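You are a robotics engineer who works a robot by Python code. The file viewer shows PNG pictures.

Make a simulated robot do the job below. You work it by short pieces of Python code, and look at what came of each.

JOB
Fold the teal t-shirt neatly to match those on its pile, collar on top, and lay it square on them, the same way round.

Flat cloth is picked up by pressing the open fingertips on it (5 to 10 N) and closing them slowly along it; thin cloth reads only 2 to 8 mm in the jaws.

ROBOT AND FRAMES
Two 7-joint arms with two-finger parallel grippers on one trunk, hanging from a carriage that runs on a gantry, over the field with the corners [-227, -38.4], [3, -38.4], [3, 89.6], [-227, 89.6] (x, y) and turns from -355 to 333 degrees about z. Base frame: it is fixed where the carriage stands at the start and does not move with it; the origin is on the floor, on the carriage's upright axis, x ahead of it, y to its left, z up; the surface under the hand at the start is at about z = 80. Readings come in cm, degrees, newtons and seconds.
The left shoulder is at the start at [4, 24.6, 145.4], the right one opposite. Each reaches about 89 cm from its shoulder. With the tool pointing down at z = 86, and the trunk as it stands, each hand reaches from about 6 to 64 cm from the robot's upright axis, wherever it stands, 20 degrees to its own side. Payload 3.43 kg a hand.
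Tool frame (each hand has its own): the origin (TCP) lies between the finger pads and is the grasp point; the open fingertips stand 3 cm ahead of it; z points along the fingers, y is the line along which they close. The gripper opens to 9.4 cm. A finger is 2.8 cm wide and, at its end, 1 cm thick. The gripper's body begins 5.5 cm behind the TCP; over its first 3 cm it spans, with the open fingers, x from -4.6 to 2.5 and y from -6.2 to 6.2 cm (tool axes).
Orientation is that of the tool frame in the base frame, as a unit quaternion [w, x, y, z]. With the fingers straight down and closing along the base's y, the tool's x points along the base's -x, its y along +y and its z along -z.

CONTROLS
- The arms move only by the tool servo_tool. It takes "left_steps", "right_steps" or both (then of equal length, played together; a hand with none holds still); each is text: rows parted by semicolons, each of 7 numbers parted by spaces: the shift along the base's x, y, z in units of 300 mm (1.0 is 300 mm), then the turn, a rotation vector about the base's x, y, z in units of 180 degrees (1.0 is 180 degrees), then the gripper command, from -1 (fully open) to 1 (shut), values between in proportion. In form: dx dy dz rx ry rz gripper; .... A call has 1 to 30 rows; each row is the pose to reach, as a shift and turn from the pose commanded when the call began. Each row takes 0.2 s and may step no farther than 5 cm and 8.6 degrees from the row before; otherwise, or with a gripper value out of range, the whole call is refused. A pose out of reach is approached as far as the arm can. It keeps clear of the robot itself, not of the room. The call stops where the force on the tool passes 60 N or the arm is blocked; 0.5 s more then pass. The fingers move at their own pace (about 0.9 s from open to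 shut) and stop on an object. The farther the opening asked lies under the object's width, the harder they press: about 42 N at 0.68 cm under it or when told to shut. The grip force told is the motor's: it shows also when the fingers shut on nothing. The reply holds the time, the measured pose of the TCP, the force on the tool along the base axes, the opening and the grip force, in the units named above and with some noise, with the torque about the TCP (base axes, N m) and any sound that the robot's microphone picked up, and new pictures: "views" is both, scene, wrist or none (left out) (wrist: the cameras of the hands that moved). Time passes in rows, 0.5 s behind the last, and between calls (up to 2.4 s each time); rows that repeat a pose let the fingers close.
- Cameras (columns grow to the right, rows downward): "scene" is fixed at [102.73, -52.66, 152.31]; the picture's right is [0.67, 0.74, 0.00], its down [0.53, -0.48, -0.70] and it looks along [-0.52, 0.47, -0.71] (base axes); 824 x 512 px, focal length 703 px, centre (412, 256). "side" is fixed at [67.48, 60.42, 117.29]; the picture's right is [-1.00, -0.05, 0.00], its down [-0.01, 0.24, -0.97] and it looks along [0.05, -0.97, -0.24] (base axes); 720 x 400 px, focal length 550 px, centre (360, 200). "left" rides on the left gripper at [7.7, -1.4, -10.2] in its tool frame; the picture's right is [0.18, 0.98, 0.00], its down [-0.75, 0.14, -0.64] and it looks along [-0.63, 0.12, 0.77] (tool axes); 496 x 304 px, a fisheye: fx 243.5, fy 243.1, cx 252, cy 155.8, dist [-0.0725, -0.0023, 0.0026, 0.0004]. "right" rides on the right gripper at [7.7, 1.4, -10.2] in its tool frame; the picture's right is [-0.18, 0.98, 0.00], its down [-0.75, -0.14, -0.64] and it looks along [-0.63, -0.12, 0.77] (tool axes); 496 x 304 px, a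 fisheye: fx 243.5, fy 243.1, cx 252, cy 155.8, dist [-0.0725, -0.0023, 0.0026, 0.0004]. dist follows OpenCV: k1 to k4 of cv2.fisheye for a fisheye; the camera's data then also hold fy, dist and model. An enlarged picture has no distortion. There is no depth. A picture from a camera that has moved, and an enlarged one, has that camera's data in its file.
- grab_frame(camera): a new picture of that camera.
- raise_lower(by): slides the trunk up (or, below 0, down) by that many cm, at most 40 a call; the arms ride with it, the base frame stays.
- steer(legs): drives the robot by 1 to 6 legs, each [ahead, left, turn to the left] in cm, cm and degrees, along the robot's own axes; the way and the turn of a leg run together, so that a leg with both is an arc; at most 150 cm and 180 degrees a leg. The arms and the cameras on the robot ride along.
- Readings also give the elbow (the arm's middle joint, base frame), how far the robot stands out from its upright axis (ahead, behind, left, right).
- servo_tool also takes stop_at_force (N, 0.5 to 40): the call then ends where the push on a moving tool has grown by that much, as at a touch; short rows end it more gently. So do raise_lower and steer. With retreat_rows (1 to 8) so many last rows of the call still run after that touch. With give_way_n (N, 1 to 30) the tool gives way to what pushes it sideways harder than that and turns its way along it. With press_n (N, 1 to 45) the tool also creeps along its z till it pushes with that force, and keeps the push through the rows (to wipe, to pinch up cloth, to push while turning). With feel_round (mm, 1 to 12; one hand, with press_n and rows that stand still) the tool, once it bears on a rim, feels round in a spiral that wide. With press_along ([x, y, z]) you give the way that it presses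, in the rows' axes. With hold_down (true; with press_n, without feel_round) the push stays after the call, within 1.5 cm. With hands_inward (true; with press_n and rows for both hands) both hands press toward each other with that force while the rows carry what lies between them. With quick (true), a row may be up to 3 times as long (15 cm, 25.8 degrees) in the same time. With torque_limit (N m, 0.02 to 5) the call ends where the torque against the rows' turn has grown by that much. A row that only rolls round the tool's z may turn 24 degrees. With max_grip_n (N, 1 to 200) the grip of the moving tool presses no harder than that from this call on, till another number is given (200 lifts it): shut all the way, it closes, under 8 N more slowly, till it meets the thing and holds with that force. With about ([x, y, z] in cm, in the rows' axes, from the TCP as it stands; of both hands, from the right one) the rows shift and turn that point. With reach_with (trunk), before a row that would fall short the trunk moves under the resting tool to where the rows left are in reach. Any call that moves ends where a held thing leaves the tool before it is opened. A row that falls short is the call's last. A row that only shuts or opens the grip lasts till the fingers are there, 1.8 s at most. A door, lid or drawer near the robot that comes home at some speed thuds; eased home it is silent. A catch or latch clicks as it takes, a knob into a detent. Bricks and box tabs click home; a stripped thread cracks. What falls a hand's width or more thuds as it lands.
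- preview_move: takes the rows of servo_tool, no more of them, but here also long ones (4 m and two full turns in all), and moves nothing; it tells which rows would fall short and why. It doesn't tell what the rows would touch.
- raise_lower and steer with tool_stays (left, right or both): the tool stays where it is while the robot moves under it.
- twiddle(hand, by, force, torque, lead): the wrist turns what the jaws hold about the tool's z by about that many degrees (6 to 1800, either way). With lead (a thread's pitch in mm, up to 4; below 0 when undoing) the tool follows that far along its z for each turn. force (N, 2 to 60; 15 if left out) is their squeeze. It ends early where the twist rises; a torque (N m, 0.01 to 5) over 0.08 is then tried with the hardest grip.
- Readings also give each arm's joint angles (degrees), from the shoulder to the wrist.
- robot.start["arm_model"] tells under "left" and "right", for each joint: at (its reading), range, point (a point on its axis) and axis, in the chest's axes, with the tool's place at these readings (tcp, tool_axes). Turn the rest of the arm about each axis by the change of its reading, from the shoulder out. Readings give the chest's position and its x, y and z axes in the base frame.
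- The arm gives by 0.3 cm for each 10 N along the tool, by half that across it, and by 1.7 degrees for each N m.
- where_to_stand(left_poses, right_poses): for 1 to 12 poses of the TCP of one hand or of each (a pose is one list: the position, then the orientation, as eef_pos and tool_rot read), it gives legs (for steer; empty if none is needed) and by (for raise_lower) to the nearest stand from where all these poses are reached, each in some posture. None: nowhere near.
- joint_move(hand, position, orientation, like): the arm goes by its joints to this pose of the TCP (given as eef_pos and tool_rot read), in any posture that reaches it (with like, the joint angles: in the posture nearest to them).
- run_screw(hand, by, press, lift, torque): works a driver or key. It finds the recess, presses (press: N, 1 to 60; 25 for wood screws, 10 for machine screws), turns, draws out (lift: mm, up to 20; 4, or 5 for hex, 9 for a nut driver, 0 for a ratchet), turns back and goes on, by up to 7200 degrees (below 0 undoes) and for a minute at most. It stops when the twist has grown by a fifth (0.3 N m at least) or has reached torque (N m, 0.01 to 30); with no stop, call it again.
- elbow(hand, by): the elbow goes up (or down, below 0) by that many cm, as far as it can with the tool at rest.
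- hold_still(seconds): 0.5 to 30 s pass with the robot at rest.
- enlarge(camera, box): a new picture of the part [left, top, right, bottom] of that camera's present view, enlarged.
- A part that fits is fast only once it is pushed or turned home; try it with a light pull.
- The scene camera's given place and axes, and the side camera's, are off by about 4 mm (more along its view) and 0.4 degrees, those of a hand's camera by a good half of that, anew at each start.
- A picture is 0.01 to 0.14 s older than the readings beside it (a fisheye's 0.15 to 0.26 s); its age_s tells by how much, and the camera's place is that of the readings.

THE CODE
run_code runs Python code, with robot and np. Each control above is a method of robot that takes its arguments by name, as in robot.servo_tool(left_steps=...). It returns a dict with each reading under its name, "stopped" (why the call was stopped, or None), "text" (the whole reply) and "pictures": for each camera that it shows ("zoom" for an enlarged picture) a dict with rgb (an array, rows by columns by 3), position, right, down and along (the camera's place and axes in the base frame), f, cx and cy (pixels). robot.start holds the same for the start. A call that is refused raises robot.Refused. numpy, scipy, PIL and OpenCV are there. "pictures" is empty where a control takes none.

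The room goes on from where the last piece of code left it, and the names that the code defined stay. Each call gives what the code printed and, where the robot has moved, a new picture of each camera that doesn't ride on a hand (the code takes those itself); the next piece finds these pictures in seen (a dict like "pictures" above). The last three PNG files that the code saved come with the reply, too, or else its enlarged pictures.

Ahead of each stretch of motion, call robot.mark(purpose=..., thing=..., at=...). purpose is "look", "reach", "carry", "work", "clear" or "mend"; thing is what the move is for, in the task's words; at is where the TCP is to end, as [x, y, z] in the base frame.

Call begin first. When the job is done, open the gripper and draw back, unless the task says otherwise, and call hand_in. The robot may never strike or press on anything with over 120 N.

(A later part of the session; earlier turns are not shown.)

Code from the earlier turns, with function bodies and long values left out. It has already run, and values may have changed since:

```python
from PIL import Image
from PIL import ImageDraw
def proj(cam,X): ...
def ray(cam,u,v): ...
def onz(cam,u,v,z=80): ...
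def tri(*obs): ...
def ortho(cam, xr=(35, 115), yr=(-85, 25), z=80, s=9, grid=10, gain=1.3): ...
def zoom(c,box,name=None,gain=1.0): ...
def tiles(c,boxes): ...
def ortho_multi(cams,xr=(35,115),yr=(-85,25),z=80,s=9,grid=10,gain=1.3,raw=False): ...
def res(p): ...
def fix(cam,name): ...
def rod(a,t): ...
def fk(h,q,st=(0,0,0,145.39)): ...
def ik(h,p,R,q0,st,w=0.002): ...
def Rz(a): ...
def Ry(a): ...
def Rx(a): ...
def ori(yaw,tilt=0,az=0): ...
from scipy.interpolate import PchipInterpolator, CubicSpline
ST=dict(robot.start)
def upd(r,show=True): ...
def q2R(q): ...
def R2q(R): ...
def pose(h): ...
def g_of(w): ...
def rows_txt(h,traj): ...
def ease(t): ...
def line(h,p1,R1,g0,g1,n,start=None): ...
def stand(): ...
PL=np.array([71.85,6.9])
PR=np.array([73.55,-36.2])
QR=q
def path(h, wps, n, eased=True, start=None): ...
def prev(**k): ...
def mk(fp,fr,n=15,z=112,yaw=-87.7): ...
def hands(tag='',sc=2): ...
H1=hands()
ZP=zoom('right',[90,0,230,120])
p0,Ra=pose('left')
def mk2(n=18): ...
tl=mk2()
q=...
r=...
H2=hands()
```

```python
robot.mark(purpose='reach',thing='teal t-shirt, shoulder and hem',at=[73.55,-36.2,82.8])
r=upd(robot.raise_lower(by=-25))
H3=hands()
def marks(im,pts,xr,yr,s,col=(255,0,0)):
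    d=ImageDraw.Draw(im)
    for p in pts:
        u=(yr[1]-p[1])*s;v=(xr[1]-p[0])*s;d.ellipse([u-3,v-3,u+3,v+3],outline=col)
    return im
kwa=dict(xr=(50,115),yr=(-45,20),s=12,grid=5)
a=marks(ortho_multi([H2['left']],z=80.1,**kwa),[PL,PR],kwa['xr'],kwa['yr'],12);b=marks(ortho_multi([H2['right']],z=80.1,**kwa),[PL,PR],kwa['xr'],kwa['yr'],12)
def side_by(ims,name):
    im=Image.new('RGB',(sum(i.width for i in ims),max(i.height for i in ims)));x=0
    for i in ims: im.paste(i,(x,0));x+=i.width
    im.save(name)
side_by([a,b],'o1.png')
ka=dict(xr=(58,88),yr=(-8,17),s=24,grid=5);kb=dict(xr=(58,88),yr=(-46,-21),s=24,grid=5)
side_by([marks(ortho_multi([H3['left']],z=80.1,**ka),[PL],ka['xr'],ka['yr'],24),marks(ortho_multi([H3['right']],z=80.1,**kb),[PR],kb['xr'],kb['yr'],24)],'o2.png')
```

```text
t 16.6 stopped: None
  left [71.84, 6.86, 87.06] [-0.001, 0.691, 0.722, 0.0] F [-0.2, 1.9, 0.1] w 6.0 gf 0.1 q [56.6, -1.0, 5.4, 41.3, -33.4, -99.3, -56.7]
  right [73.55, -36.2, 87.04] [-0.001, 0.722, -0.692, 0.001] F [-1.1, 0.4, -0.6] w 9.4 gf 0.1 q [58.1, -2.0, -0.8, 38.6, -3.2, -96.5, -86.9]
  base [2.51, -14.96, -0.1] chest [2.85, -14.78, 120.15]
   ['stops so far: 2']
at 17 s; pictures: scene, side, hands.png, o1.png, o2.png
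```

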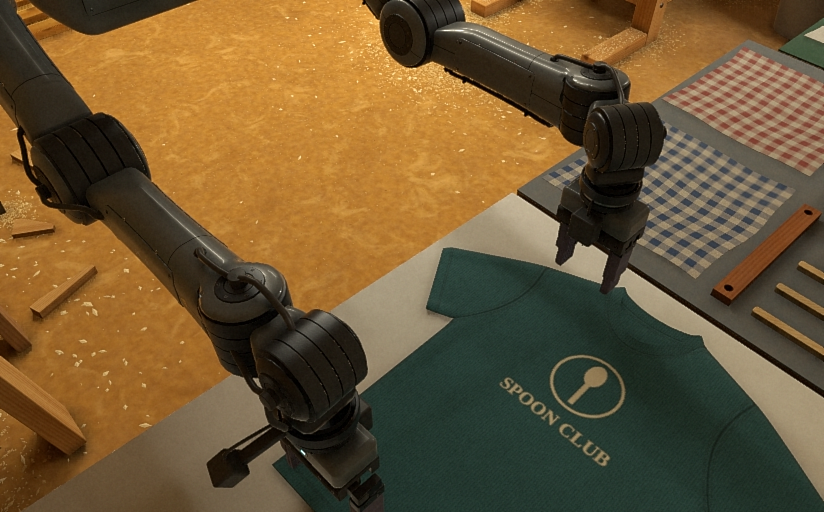

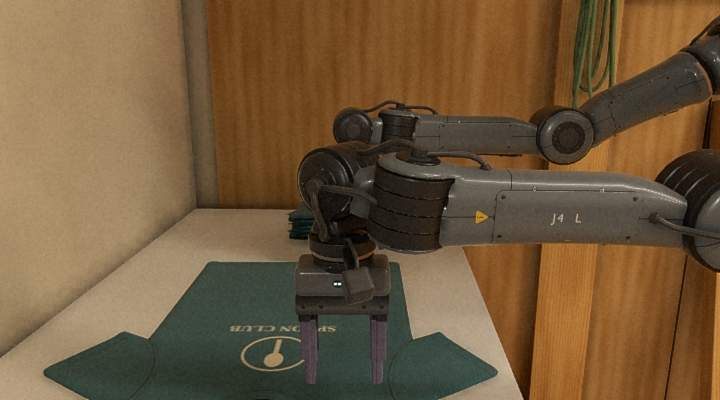

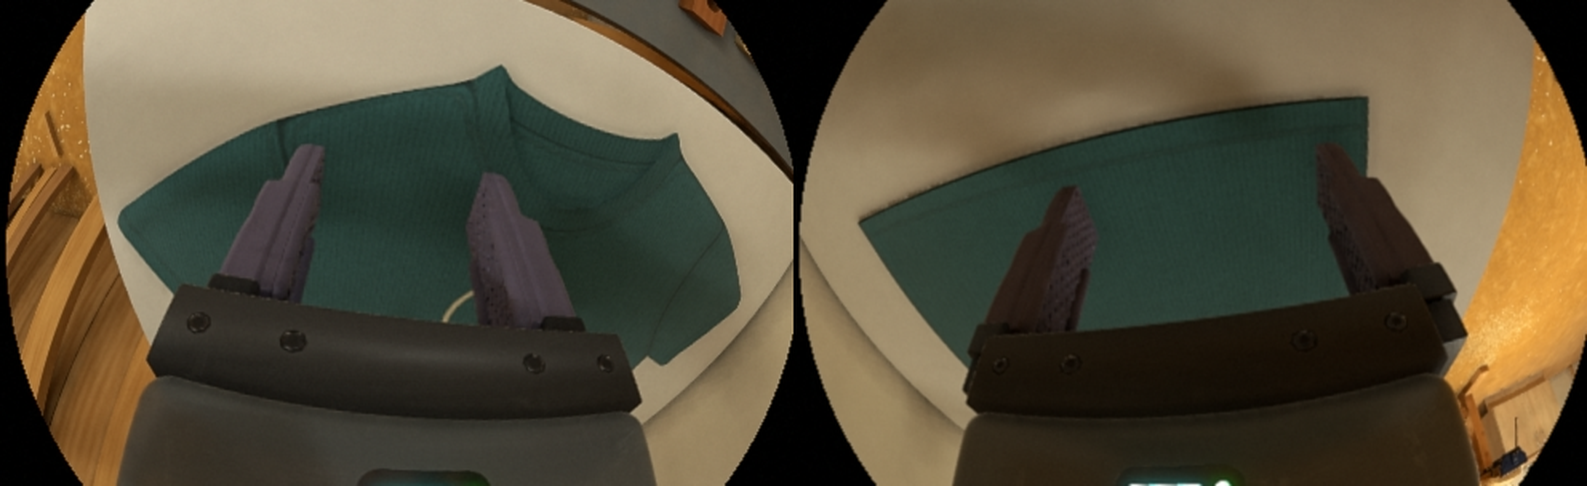

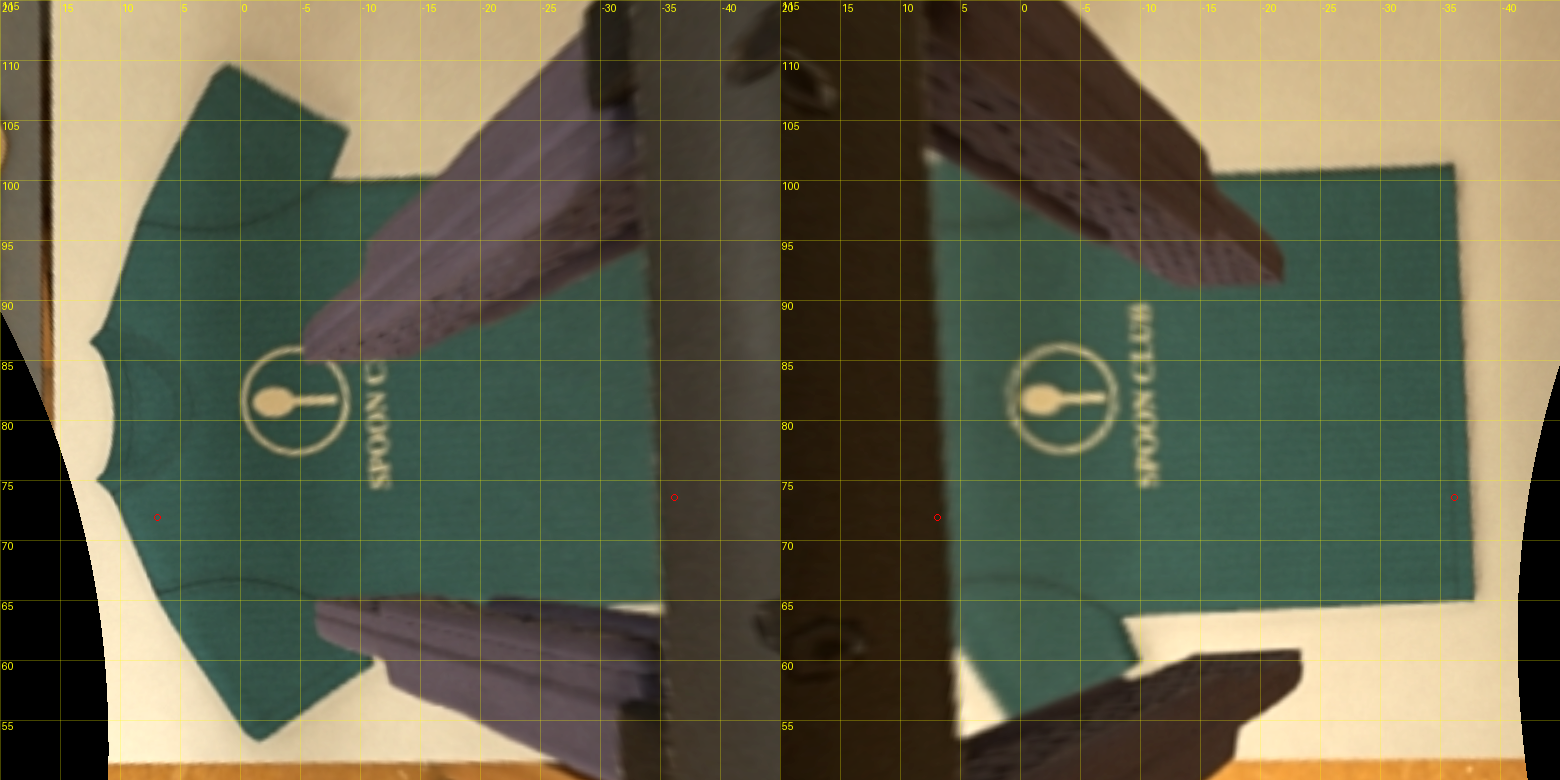

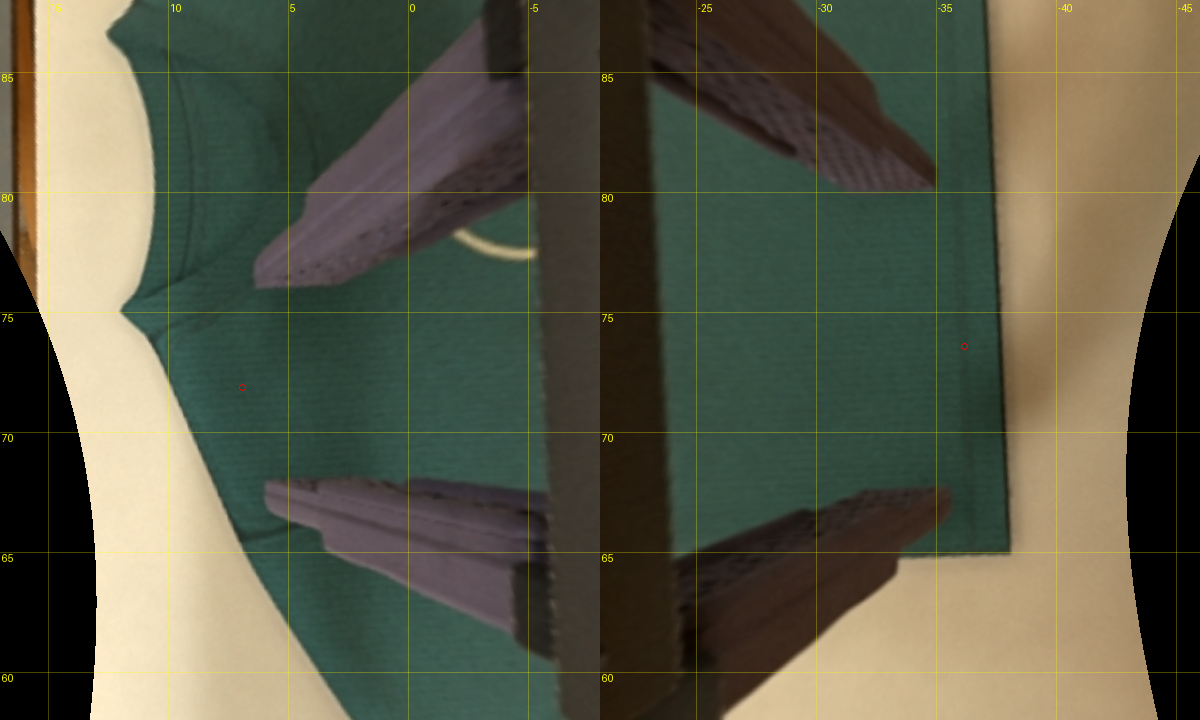

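```python
PL=np.array([71.3,6.65]);PR=np.array([73.25,-36.15])
g6=g_of(6)
tl=line('left',[*PL,83.5],ori(-87.4),g6,g6,5);tr=line('right',[*PR,83.5],ori(92.6),-0.8,g6,5)
r=upd(robot.servo_tool(left_steps=rows_txt('left',tl),right_steps=rows_txt('right',tr)))
def pinch_rows(g0,nw=6,nc=13,nh=3):
    gs=[g0]*nw+list(np.linspace(g0,1,nc+1)[1:])+[1]*nh
    return '; '.join('0 0 0 0 0 0 %.3f'%g for g in gs)
if not r['stopped']:
    robot.mark(purpose='work',thing='pinch up the teal t-shirt on its fold line',at=[73.25,-36.15,83.0])
    r=upd(robot.servo_tool(left_steps=pinch_rows(g6),right_steps=pinch_rows(g6),press_n=7))
H4=hands()
```

```text
t 18.3 stopped: None
  left [71.32, 6.63, 83.43] [-0.001, 0.691, 0.722, 0.0] F [0.3, 1.9, -0.1] w 6.0 gf 0.2 q [54.6, -0.2, 2.7, 39.2, -32.5, -94.5, -56.6]
  right [73.25, -36.17, 83.46] [0.0, 0.722, -0.692, 0.0] F [-0.5, 0.4, -0.1] w 6.05 gf 0.1 q [57.5, -1.9, -1.1, 34.1, -3.5, -91.6, -86.6]
  base [2.5, -14.96, -0.1] chest [2.84, -14.78, 120.15]
   ["left joints allow a turn about the tool's z of: [140.0, -310.0]", "right joints allow a turn about the tool's z of: [290.0, -110.0]", 'stops so far: 2']
t 24.0 stopped: None
  left [71.57, 6.63, 83.26] [0.002, 0.692, 0.722, 0.003] F [-1.1, 1.3, 5.9] w 0.45 gf 42.2 q [54.5, -0.1, 2.3, 39.0, -32.5, -93.7, -56.5]
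  right [73.54, -36.13, 83.27] [0.0, 0.721, -0.693, 0.001] F [-1.2, 0.9, 8.0] w 0.45 gf 41.8 q [58.1, -1.9, -1.3, 32.6, -3.6, -90.6, -86.3]
  base [2.51, -14.96, -0.1] chest [2.95, -14.78, 120.15]
   ["left joints allow a turn about the tool's z of: [140.0, -310.0]", "right joints allow a turn about the tool's z of: [290.0, -110.0]", 'stops so far: 2']
at 24 s; pictures: scene, side, hands.png
```

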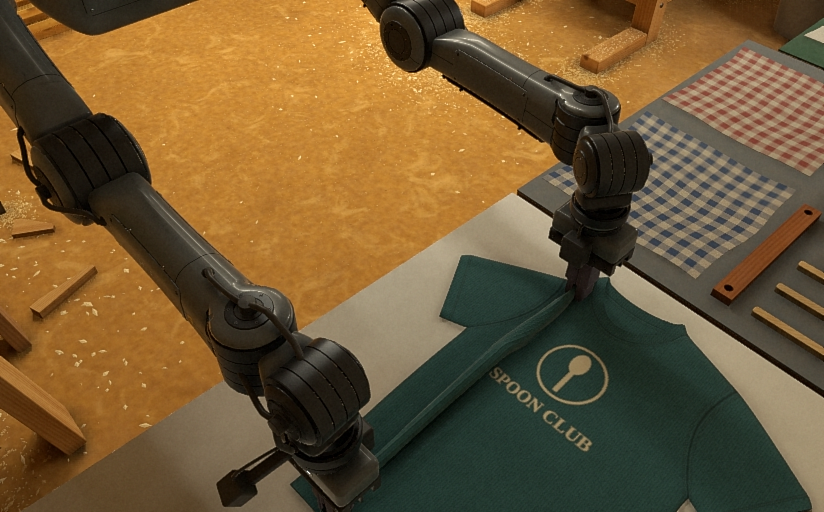

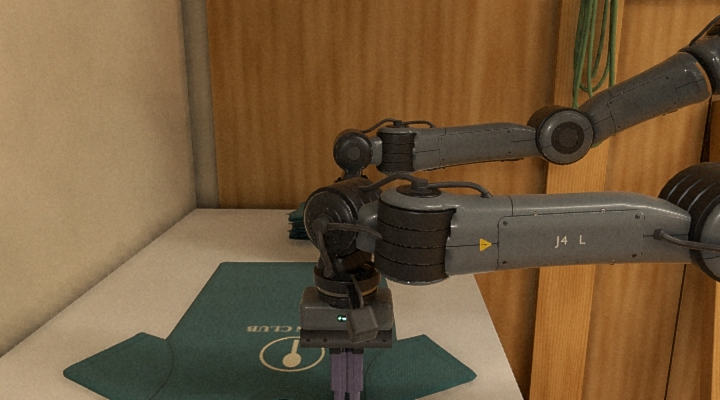

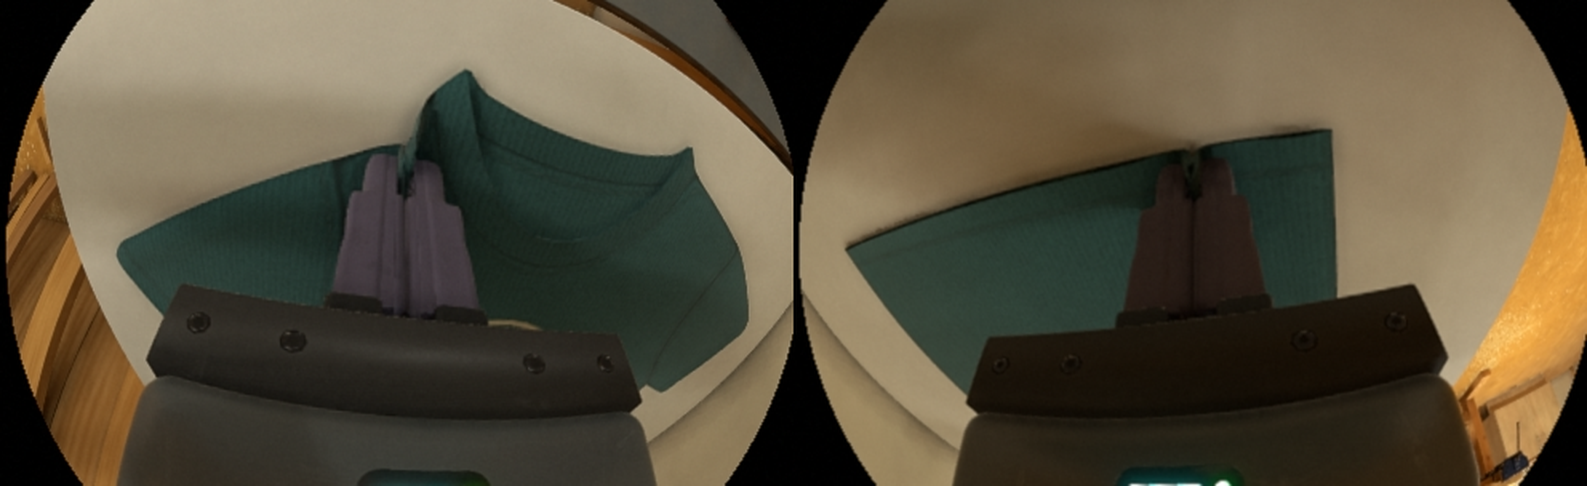

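```python
def zi(c,box,gain=1.8):
    v=zoom(c,box);return v,Image.fromarray(np.clip(v['rgb']*float(gain),0,255).astype(np.uint8))
a=zi('left',[215,55,305,145],2)[1];b=zi('right',[205,60,295,150],2.8)[1];c=zi('right',[270,50,360,140],2.8)[1]
side_by([a,b,c],'z1.png')
zi('scene',[350,240,650,480],2)[1].save('z2.png')
```

```text
at 24 s; pictures: z1.png, z2.png
```

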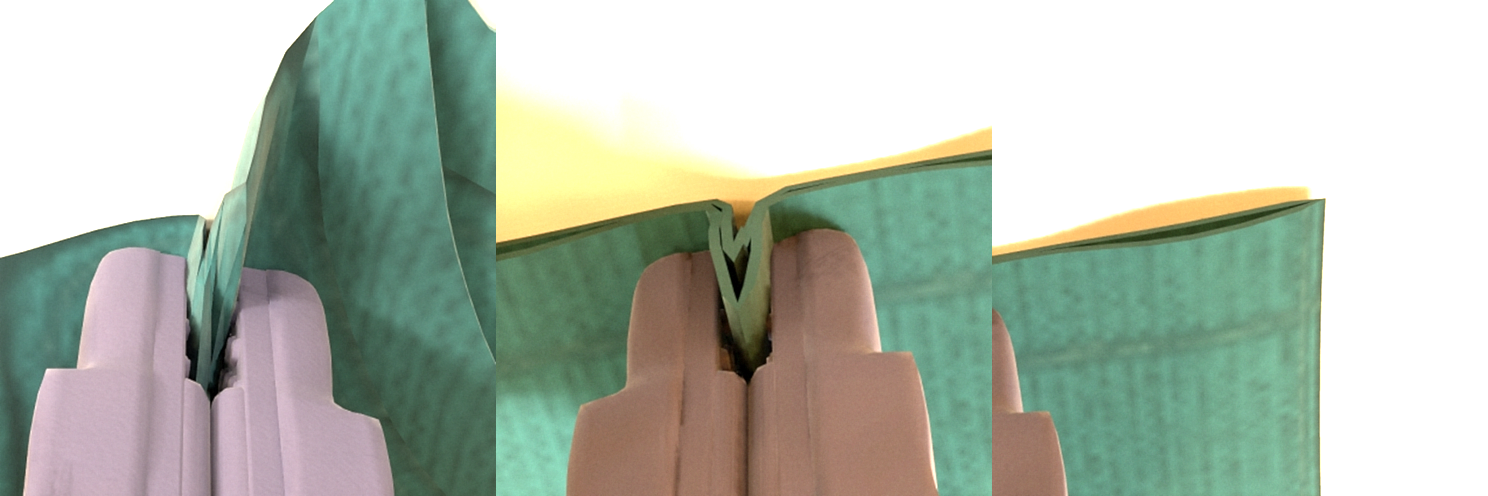

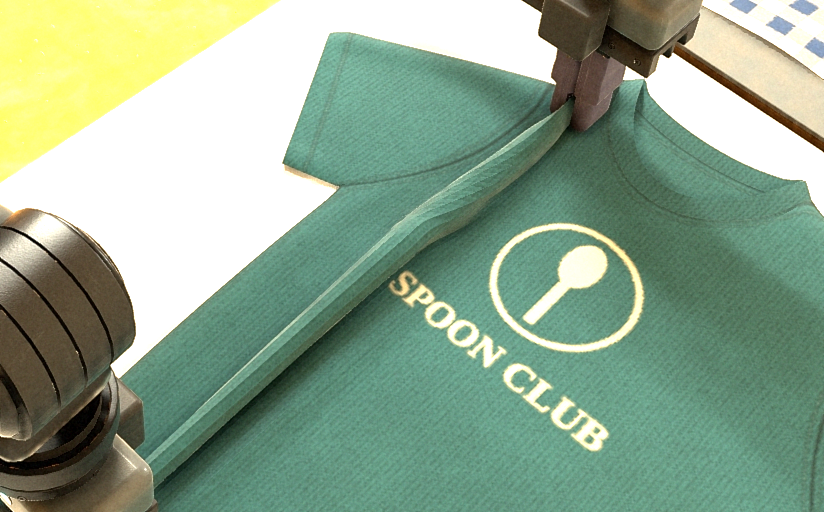

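```python
AZ=2.6
eu=np.array([np.cos(np.radians(AZ)),np.sin(np.radians(AZ)),0]);ev=np.array([eu[1],-eu[0],0])
pl,_=pose('left');pr,_=pose('right');MID=(pl+pr)/2;print(MID,(pr-pl)@ev,(pr-pl)@eu)
HALF=(pr-pl)@ev/2
def two(xt,zt,tilt,half,g=1):
    # fingertip midpoint at x=xt (along eu through MID), height zt
    out={}
    for h,sg,yaw in(('left',-1,-90),('right',1,90)):
        R=ori(yaw,tilt,AZ);T=MID+eu*(xt-MID[0])/eu[0]+ev*sg*half;T[2]=zt
        out[h]=(T-3*R[:,2],R,g)
    return out
def spl(wp,n,e=True):
    wp=np.array(wp,float);d=np.r_[0,np.cumsum(np.hypot(np.hypot(np.diff(wp[:,0]),np.diff(wp[:,1])),0.15*np.diff(wp[:,2])))]
    f=PchipInterpolator(d/d[-1],wp);t=np.arange(1,n+1)/n
    return f(ease(t) if e else t)
def both(W):
    T=[two(*w) for w in W]
    return dict(left_steps=rows_txt('left',[t['left'] for t in T]),right_steps=rows_txt('right',[t['right'] for t in T])),T
def chk(T,every=3):
    for h in('left','right'):
        q=np.array(ST[h+'_joint angles'])
        for i,t in enumerate(T):
            q,e,er=ik(h,t[h][0],t[h][1],q,stand())
            if i%every==every-1 or i==len(T)-1: print(h,i+1,t[h][0],q,round(e,2),round(er,1),fk(h,q,stand())[2][3])
W=spl([[MID[0],80.3,0,HALF],[72,85,5,HALF+.15],[69.5,95,22,HALF+.15],[63.5,107,43,HALF+.15],[55,117,64,HALF+.15]],26)
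k,T=both(W);print(prev(**k));chk(T)
```

```text
[ 72.6 -14.8  83.3] 42.8053466508656 0.028250650080829158
every row is in reach
left 3 [71.1  6.7 86.2] [ 52.5  -0.9   5.4  47.4 -35.1 -98.4 -55.3] 0.0 0.0 [ 35.3   9.4 102. ]
left 6 [70.1  6.7 90.5] [  47.9   -3.5    9.1   62.7  -38.6 -104.3  -54.5] 0.0 0.0 [33.7  8.  99.7]
left 9 [68.3  6.6 95.6] [  42.9   -6.9   11.2   80.1  -41.5 -107.8  -54.7] 0.0 0.0 [31.7  6.2 97.5]
left 12 [ 65.8   6.5 101.1] [  39.3  -10.2   12.2   95.5  -43.6 -109.7  -55.9] 0.0 0.0 [30.1  4.3 96.2]
left 15 [ 62.5   6.4 106.4] [  36.7  -13.6   12.4  109.3  -45.1 -111.   -57.8] 0.0 0.0 [28.8  2.3 95.4]
left 18 [ 59.    6.2 111. ] [  34.5  -16.4   12.   121.2  -46.2 -111.   -59.7] 0.0 0.0 [27.6  0.6 95. ]
left 21 [ 55.5   6.1 114.7] [  32.7  -18.7   11.1  131.   -46.9 -110.4  -61.4] 0.0 0.0 [26.5 -0.7 94.6]
left 24 [ 52.6   5.9 117.2] [  31.3  -20.4   10.2  138.3  -47.2 -109.6  -62.8] 0.0 0.0 [25.8 -1.7 94.4]
left 26 [ 51.3   5.9 118.3] [  30.7  -21.     9.8  141.3  -47.3 -109.2  -63.4] 0.0 0.0 [25.4 -2.1 94.4]
right 3 [ 73.1 -36.3  86.2] [ 55.   -2.2  -1.1  42.8  -4.2 -95.  -86.2] 0.0 0.0 [ 36.  -38.3 103.3]
right 6 [ 72.1 -36.3  90.5] [  49.2   -2.3   -0.7   59.9   -4.8 -100.5  -86. ] 0.0 0.0 [ 34.1 -38.3 100.4]
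right 9 [ 70.3 -36.4  95.6] [  43.2   -2.5   -0.5   78.    -5.2 -103.3  -85.9] 0.0 0.0 [ 31.9 -38.1  97.6]
right 12 [ 67.7 -36.5 101.1] [  38.9   -2.8   -0.4   93.5   -5.6 -104.7  -86.1] 0.0 0.0 [ 30.2 -38.   95.8]
right 15 [ 64.5 -36.7 106.4] [  35.7   -3.2   -0.3  107.4   -5.8 -105.6  -86.3] 0.0 0.0 [ 28.7 -37.7  94.5]
right 18 [ 61.  -36.9 111. ] [  33.1   -3.6   -0.3  119.1   -6.  -105.5  -86.7] 0.0 0.0 [ 27.5 -37.5  93.5]
right 21 [ 57.5 -37.  114.7] [  31.    -4.    -0.3  128.8   -6.1 -104.9  -87.1] 0.0 0.0 [ 26.5 -37.2  92.8]
right 24 [ 54.6 -37.1 117.2] [  29.4   -4.4   -0.3  135.9   -6.1 -104.2  -87.5] 0.0 0.0 [ 25.8 -37.   92.3]
right 26 [ 53.3 -37.2 118.3] [  28.8   -4.5   -0.3  138.9   -6.1 -103.8  -87.7] 0.0 0.0 [ 25.5 -36.9  92.1]
at 24 s; pictures: scene, side
```

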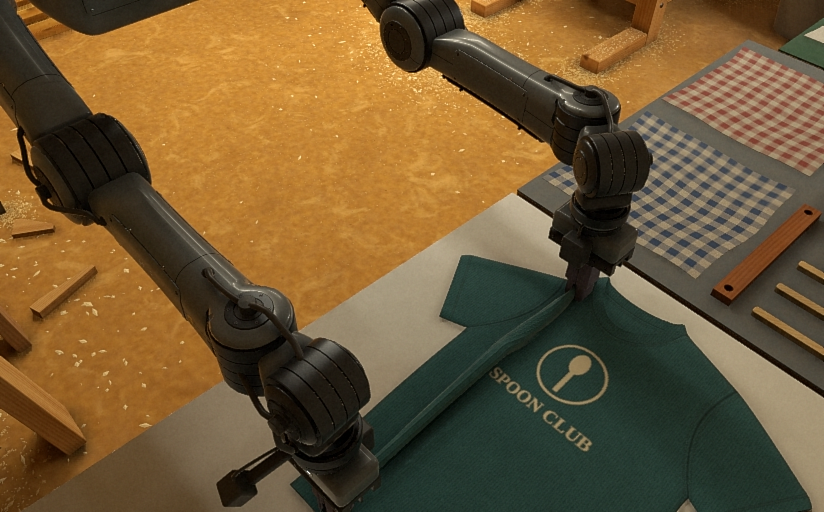

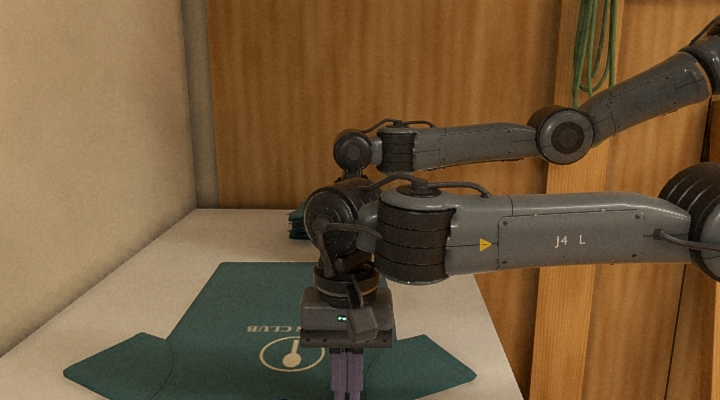

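```python
robot.mark(purpose='work',thing='lift the teal t-shirt by its fold line',at=[54.5,-37,119.5])
r=upd(robot.raise_lower(by=23))
print(ST['left_grip_width'],ST['right_grip_width'])
Smid={c:robot.grab_frame(camera=c)['pictures'][c] for c in('scene','side')}
side_by([Image.fromarray(Smid['scene']['rgb']),Image.fromarray(Smid['side']['rgb'])],'mid.png')
H5=hands()
```

```text
t 27.4 stopped: None
  left [71.34, 6.66, 105.7] [0.001, 0.692, 0.722, 0.002] F [0.3, -0.3, -1.8] w 0.45 gf 41.9 q [54.5, 0.1, 1.9, 38.3, -33.0, -93.1, -55.9]
  right [73.26, -36.14, 105.75] [0.001, 0.721, -0.693, -0.001] F [-0.6, 0.1, -0.3] w 0.42 gf 42.4 q [57.8, -1.9, -1.2, 32.3, -4.0, -90.3, -85.9]
  base [2.51, -14.96, -0.1] chest [2.84, -14.78, 143.11]
   ['stops so far: 2']
0.45 0.42
at 28 s; pictures: scene, side, mid.png, hands.png
```

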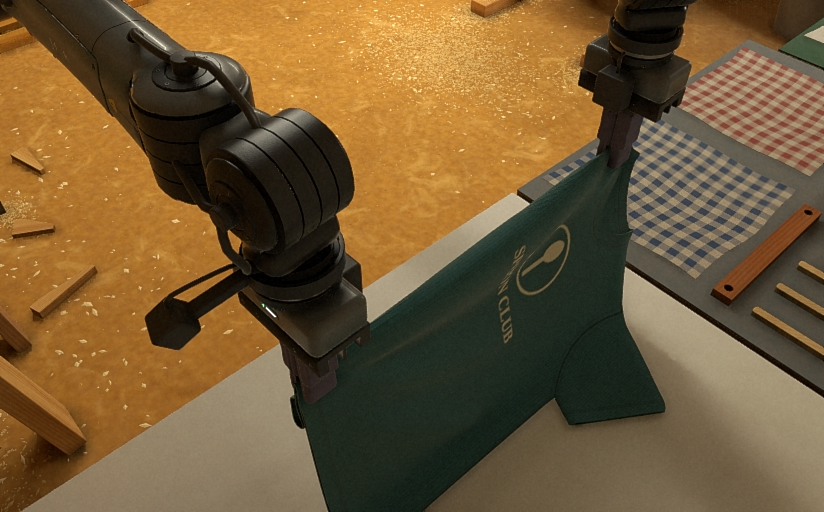

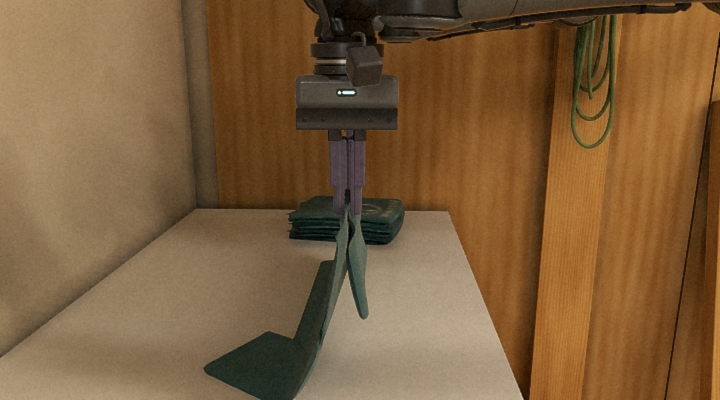

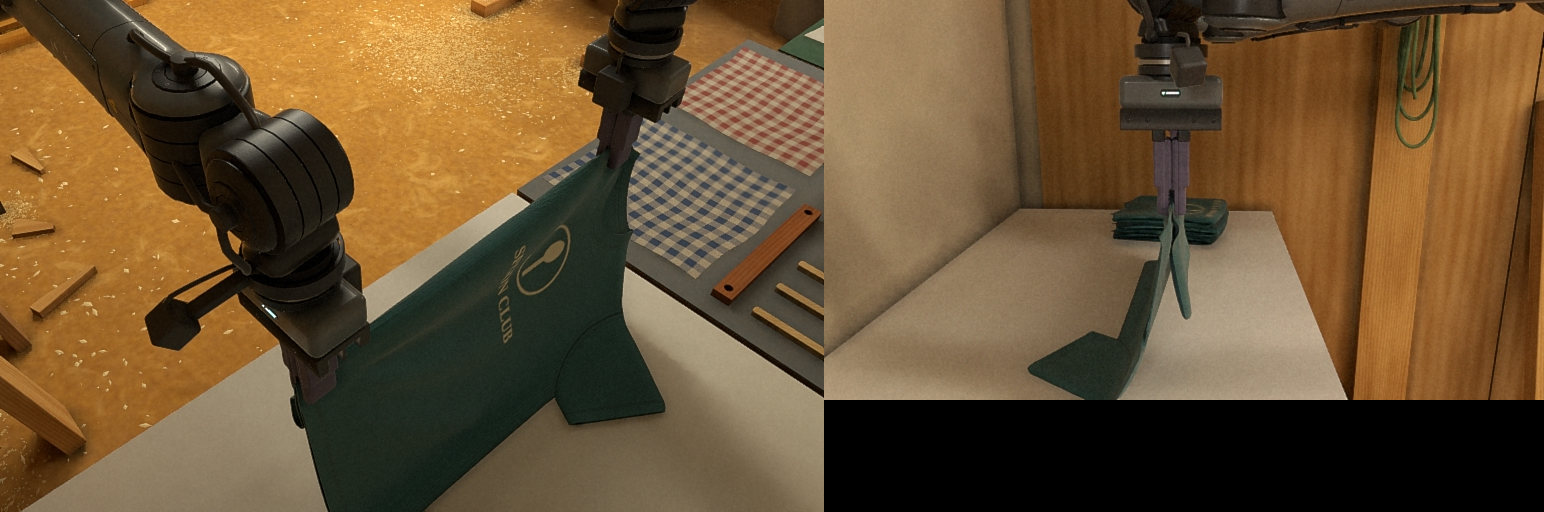

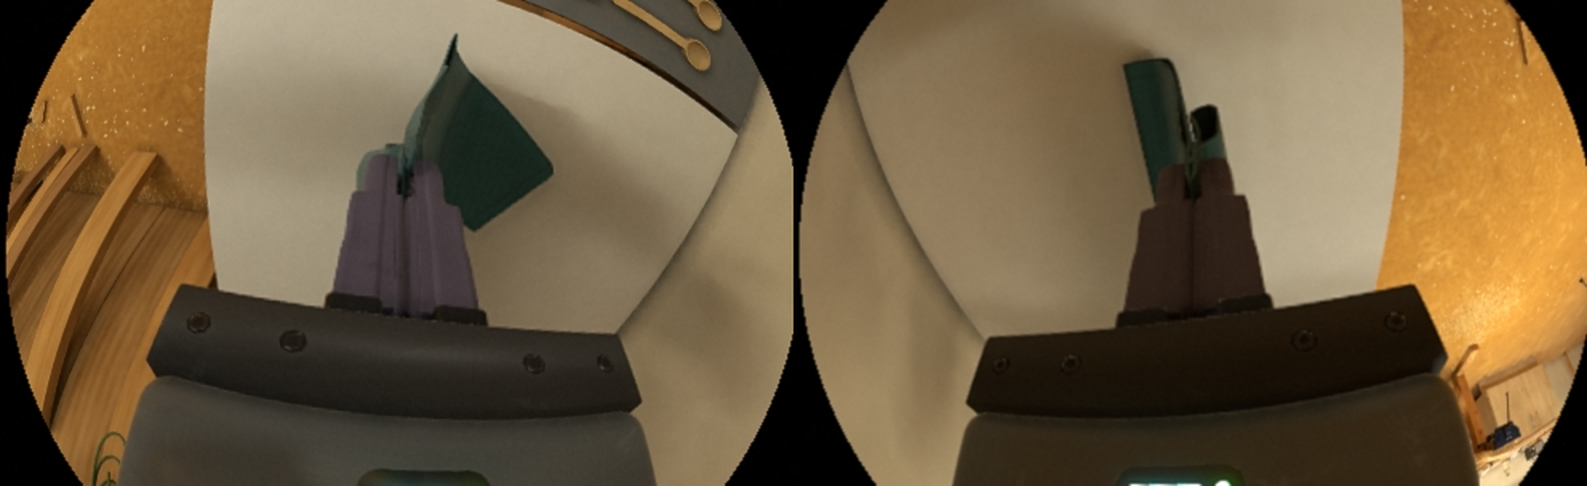

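```python
vA,a=zi('side',[180,190,420,400],1.6);vB,b=zi('right',[180,20,300,140],2.2)
side_by([a,b],'z1.png')
W=spl([[72.3,102.7,0,HALF],[66,110,12,HALF+.1],[53,117.5,28,HALF+.15]],14)
k,T=both(W);t=prev(**k);print(t);chk(T,4)
if 'every row' in t:
    r=upd(robot.servo_tool(**k))
    H6=hands()
```

```text
every row is in reach
left 4 [ 67.4   6.5 110.3] [  42.    -4.7   10.1   68.1  -40.4 -105.4  -53.7] 0.0 0.0 [ 31.5   7.4 120. ]
left 8 [ 60.3   6.2 115.7] [  29.4  -13.4   14.3   99.1  -44.6 -113.9  -57.2] 0.0 0.0 [ 25.5   2.5 115.7]
left 12 [ 52.9   5.9 119.4] [  15.9   -7.6    1.7  122.8  -20.9 -114.   -71.3] 0.0 0.0 [ 18.8   5.2 111.7]
left 14 [ 50.6   5.8 120.1] [  12.5   -4.1   -2.1  128.7  -14.4 -114.   -73.4] 0.0 0.0 [ 16.9   7.1 110.8]
right 4 [ 69.3 -36.4 110.3] [  42.9   -2.3   -0.7   65.9   -5.5 -101.6  -85.5] 0.0 0.0 [ 31.8 -38.3 120.4]
right 8 [ 62.2 -36.8 115.7] [  28.9   -2.9   -0.2   97.3   -6.3 -108.8  -85.9] 0.0 0.0 [ 25.6 -37.9 115. ]
right 12 [ 54.9 -37.1 119.4] [  18.1   -3.7   -0.   119.5   -6.7 -111.9  -86.7] 0.0 0.0 [ 19.9 -37.4 111.9]
right 14 [ 52.6 -37.2 120.1] [  14.8   -3.9   -0.   125.3   -6.8 -112.3  -86.9] 0.0 0.0 [ 18.1 -37.3 111.2]
t 31.5 stopped: None
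  left [50.57, 5.81, 120.17] [0.166, 0.673, 0.701, 0.17] F [0.0, 0.2, -1.9] w 0.45 gf 42.1 q [12.5, -8.6, 0.9, 128.8, -21.5, -115.0, -71.5]
  right [52.57, -37.29, 120.23] [-0.174, 0.703, -0.669, 0.166] F [1.8, 1.2, -0.7] w 0.42 gf 42.7 q [14.5, -4.2, 0.8, 126.1, -6.8, -112.9, -87.7]
  base [2.51, -14.96, -0.1] chest [2.85, -14.78, 143.11]
   ["left joints allow a turn about the tool's z of: [20.0, -30.0]", "right joints allow a turn about the tool's z of: [40.0, -60.0]", 'stops so far: 2']
at 32 s; pictures: scene, side, z1.png, hands.png
```

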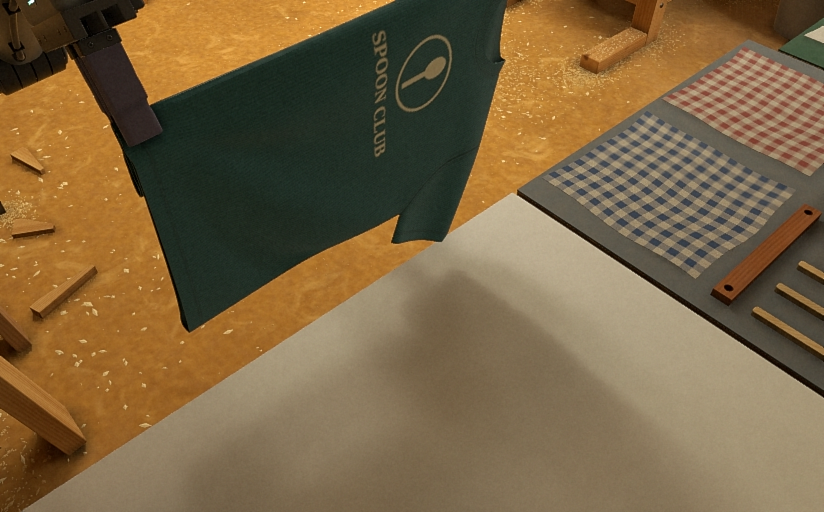

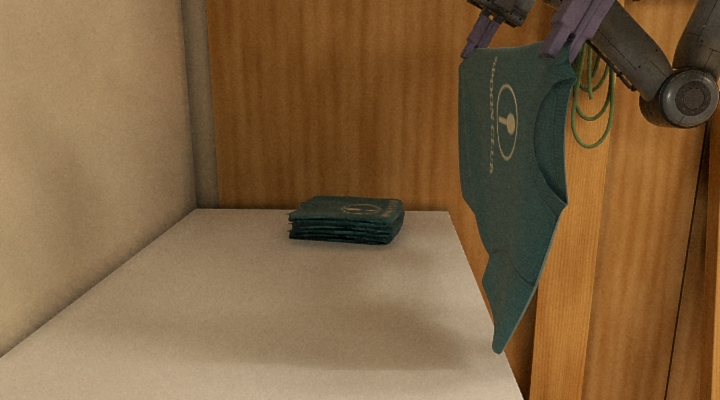

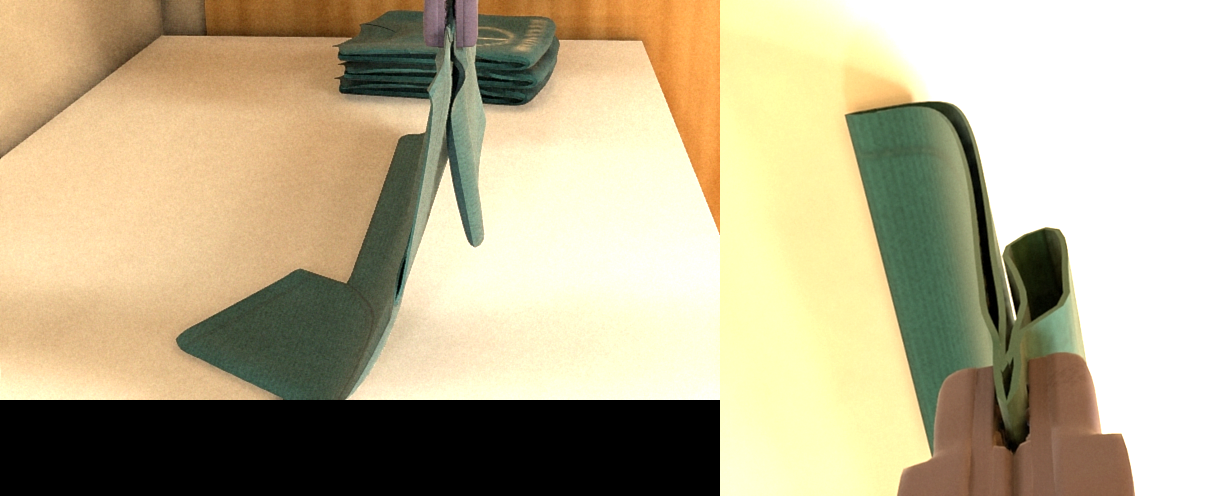

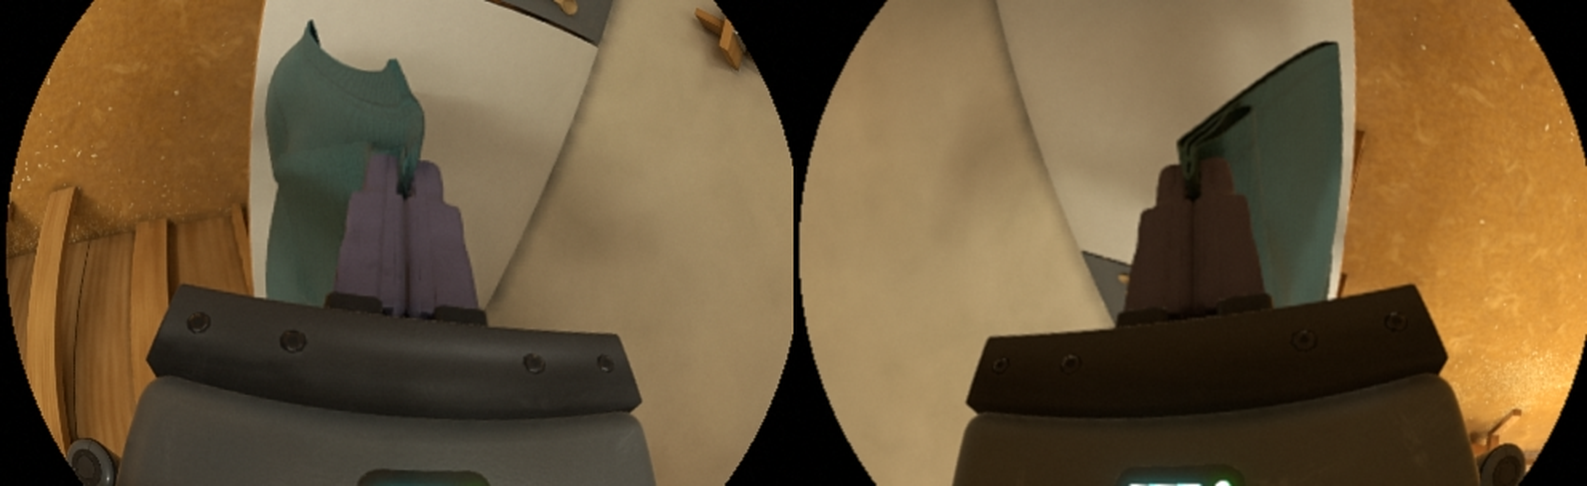

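```python
def fx(name): return fix(seen[name],name)
print(tri((fx('scene'),442,241),(fx('side'),498,352)))
print(tri((fx('scene'),189,331),(H6['right'],1336/1.6-496,42/1.6)))
H_=HALF+.15
W=spl([[53,117.5,28,H_],[58,114.6,28,H_],[68,107.8,28,H_],[77.5,101,28,H_]],20)
k,T=both(W);t=prev(**k);print(t);chk(T,5)
if 'every row' in t:
    robot.mark(purpose='work',thing='lay the far side of the teal t-shirt down to fold it under',at=[77,-36,103.6])
    r=upd(robot.servo_tool(**k))
    H7=hands()
```

```text
(array([53.9, -1.9, 82.4]), [array([-0.5, -0.7]), array([-0.8,  0.5])])
(array([ 52.4, -38.5,  91.9]), [array([ 1.2, -0.9]), array([ 0. , -0.9])])
every row is in reach
left 5 [ 55.6   6.1 117.3] [  16.    -5.3    1.3  117.9  -21.8 -106.8  -69. ] 0.0 0.0 [ 18.8   6.6 111.5]
left 10 [ 63.1   6.4 112.2] [ 22.3  -0.1  -1.1  99.4 -20.8 -94.1 -65.7] 0.0 0.0 [ 22.3   9.5 113. ]
left 15 [ 70.5   6.7 107. ] [ 31.5   3.9  -6.1  77.1 -17.4 -79.9 -64.5] 0.0 0.0 [ 26.9  11.6 115.9]
left 20 [ 75.1   6.9 103.6] [ 39.7   4.4  -9.7  58.7 -14.2 -69.2 -65.7] 0.0 0.0 [ 30.5  11.7 119.1]
right 5 [ 57.5 -37.  117.3] [  18.1   -3.    -0.2  114.5   -6.9 -104.7  -86. ] 0.0 0.0 [ 19.9 -37.8 111.9]
right 10 [ 65.  -36.7 112.2] [ 24.5  -1.4  -1.3  95.5  -6.4 -92.1 -84.7] 0.0 0.0 [ 23.4 -38.7 113.6]
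right 15 [ 72.4 -36.3 107. ] [ 34.1  -0.5  -2.9  72.   -5.2 -78.  -84.4] 0.0 0.0 [ 28.  -39.2 116.8]
right 20 [ 77.1 -36.1 103.6] [ 43.4  -0.7  -3.8  51.3  -4.1 -66.6 -84.8] 0.0 0.0 [ 32.  -39.  120.6]
t 38.5 stopped: None
  left [75.07, 6.96, 103.7] [0.169, 0.669, 0.702, 0.178] F [-0.5, 0.1, 0.9] w 0.45 gf 41.5 q [39.2, 5.1, -11.1, 59.9, -16.0, -69.2, -62.8]
  right [77.06, -36.08, 103.61] [-0.178, 0.702, -0.669, 0.168] F [-0.8, 0.1, -0.3] w 0.42 gf 41.7 q [42.1, 0.1, -3.8, 53.4, -5.9, -67.0, -83.2]
  base [2.51, -14.96, -0.1] chest [2.83, -14.78, 143.11]
   ["left joints allow a turn about the tool's z of: [230.0, -190.0]", "right joints allow a turn about the tool's z of: [360.0, -230.0]", 'stops so far: 2']
at 39 s; pictures: scene, side, hands.png
```

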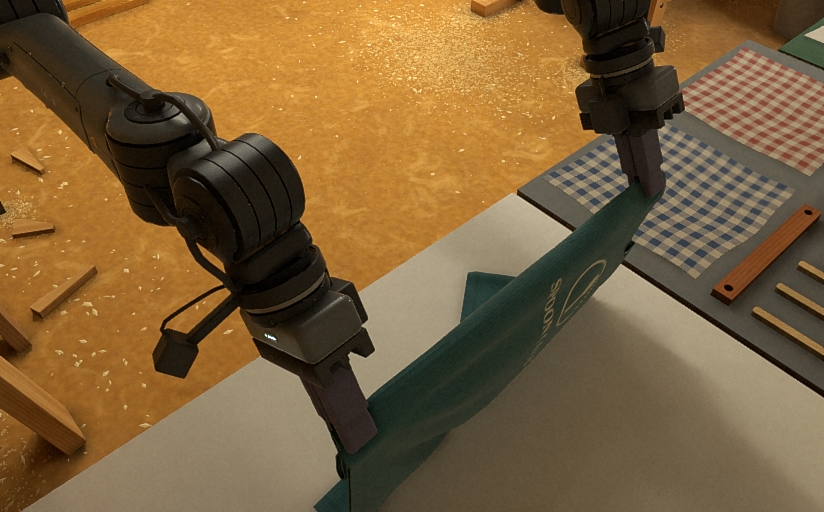

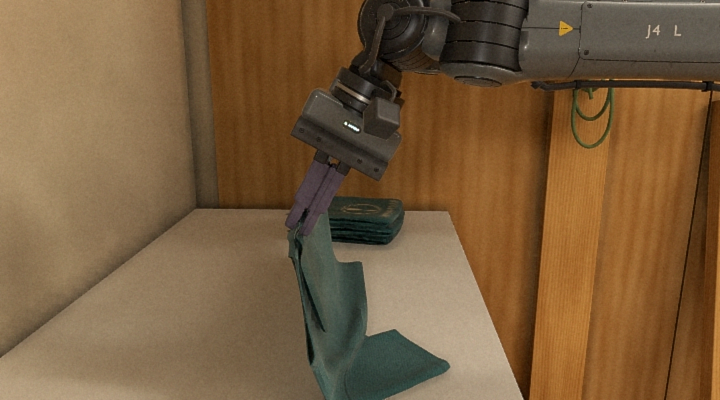

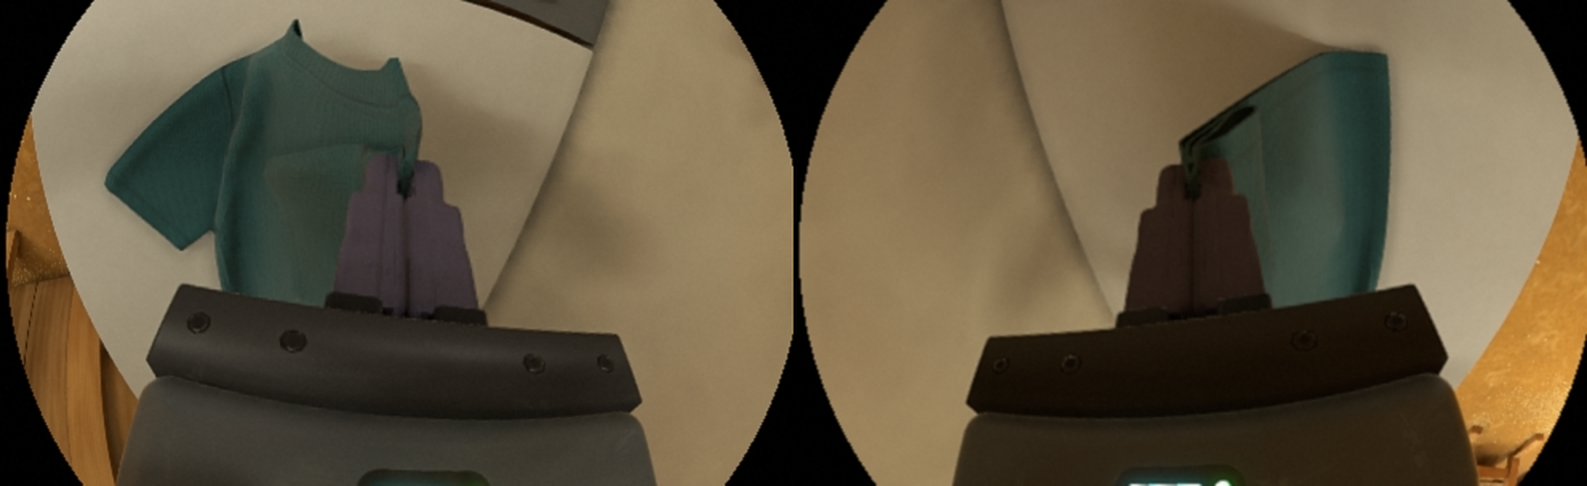

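```python
kc=dict(xr=(50,90),yr=(-42,14),s=14,grid=5,gain=1.6)
zl=zoom('left',[55,0,255,200]);zr=zoom('right',[230,0,420,190])
a=ortho_multi([H7['left'],zl],z=80.1,**kc);b=ortho_multi([H7['right'],zr],z=80.1,**kc)
side_by([a,b],'o1.png')
vA,a=zi('side',[250,200,480,400],1.6);vB,b=zi('right',[220,15,380,175],2.2)
side_by([a,b],'z1.png')
```

```text
at 41 s; pictures: o1.png, z1.png
```

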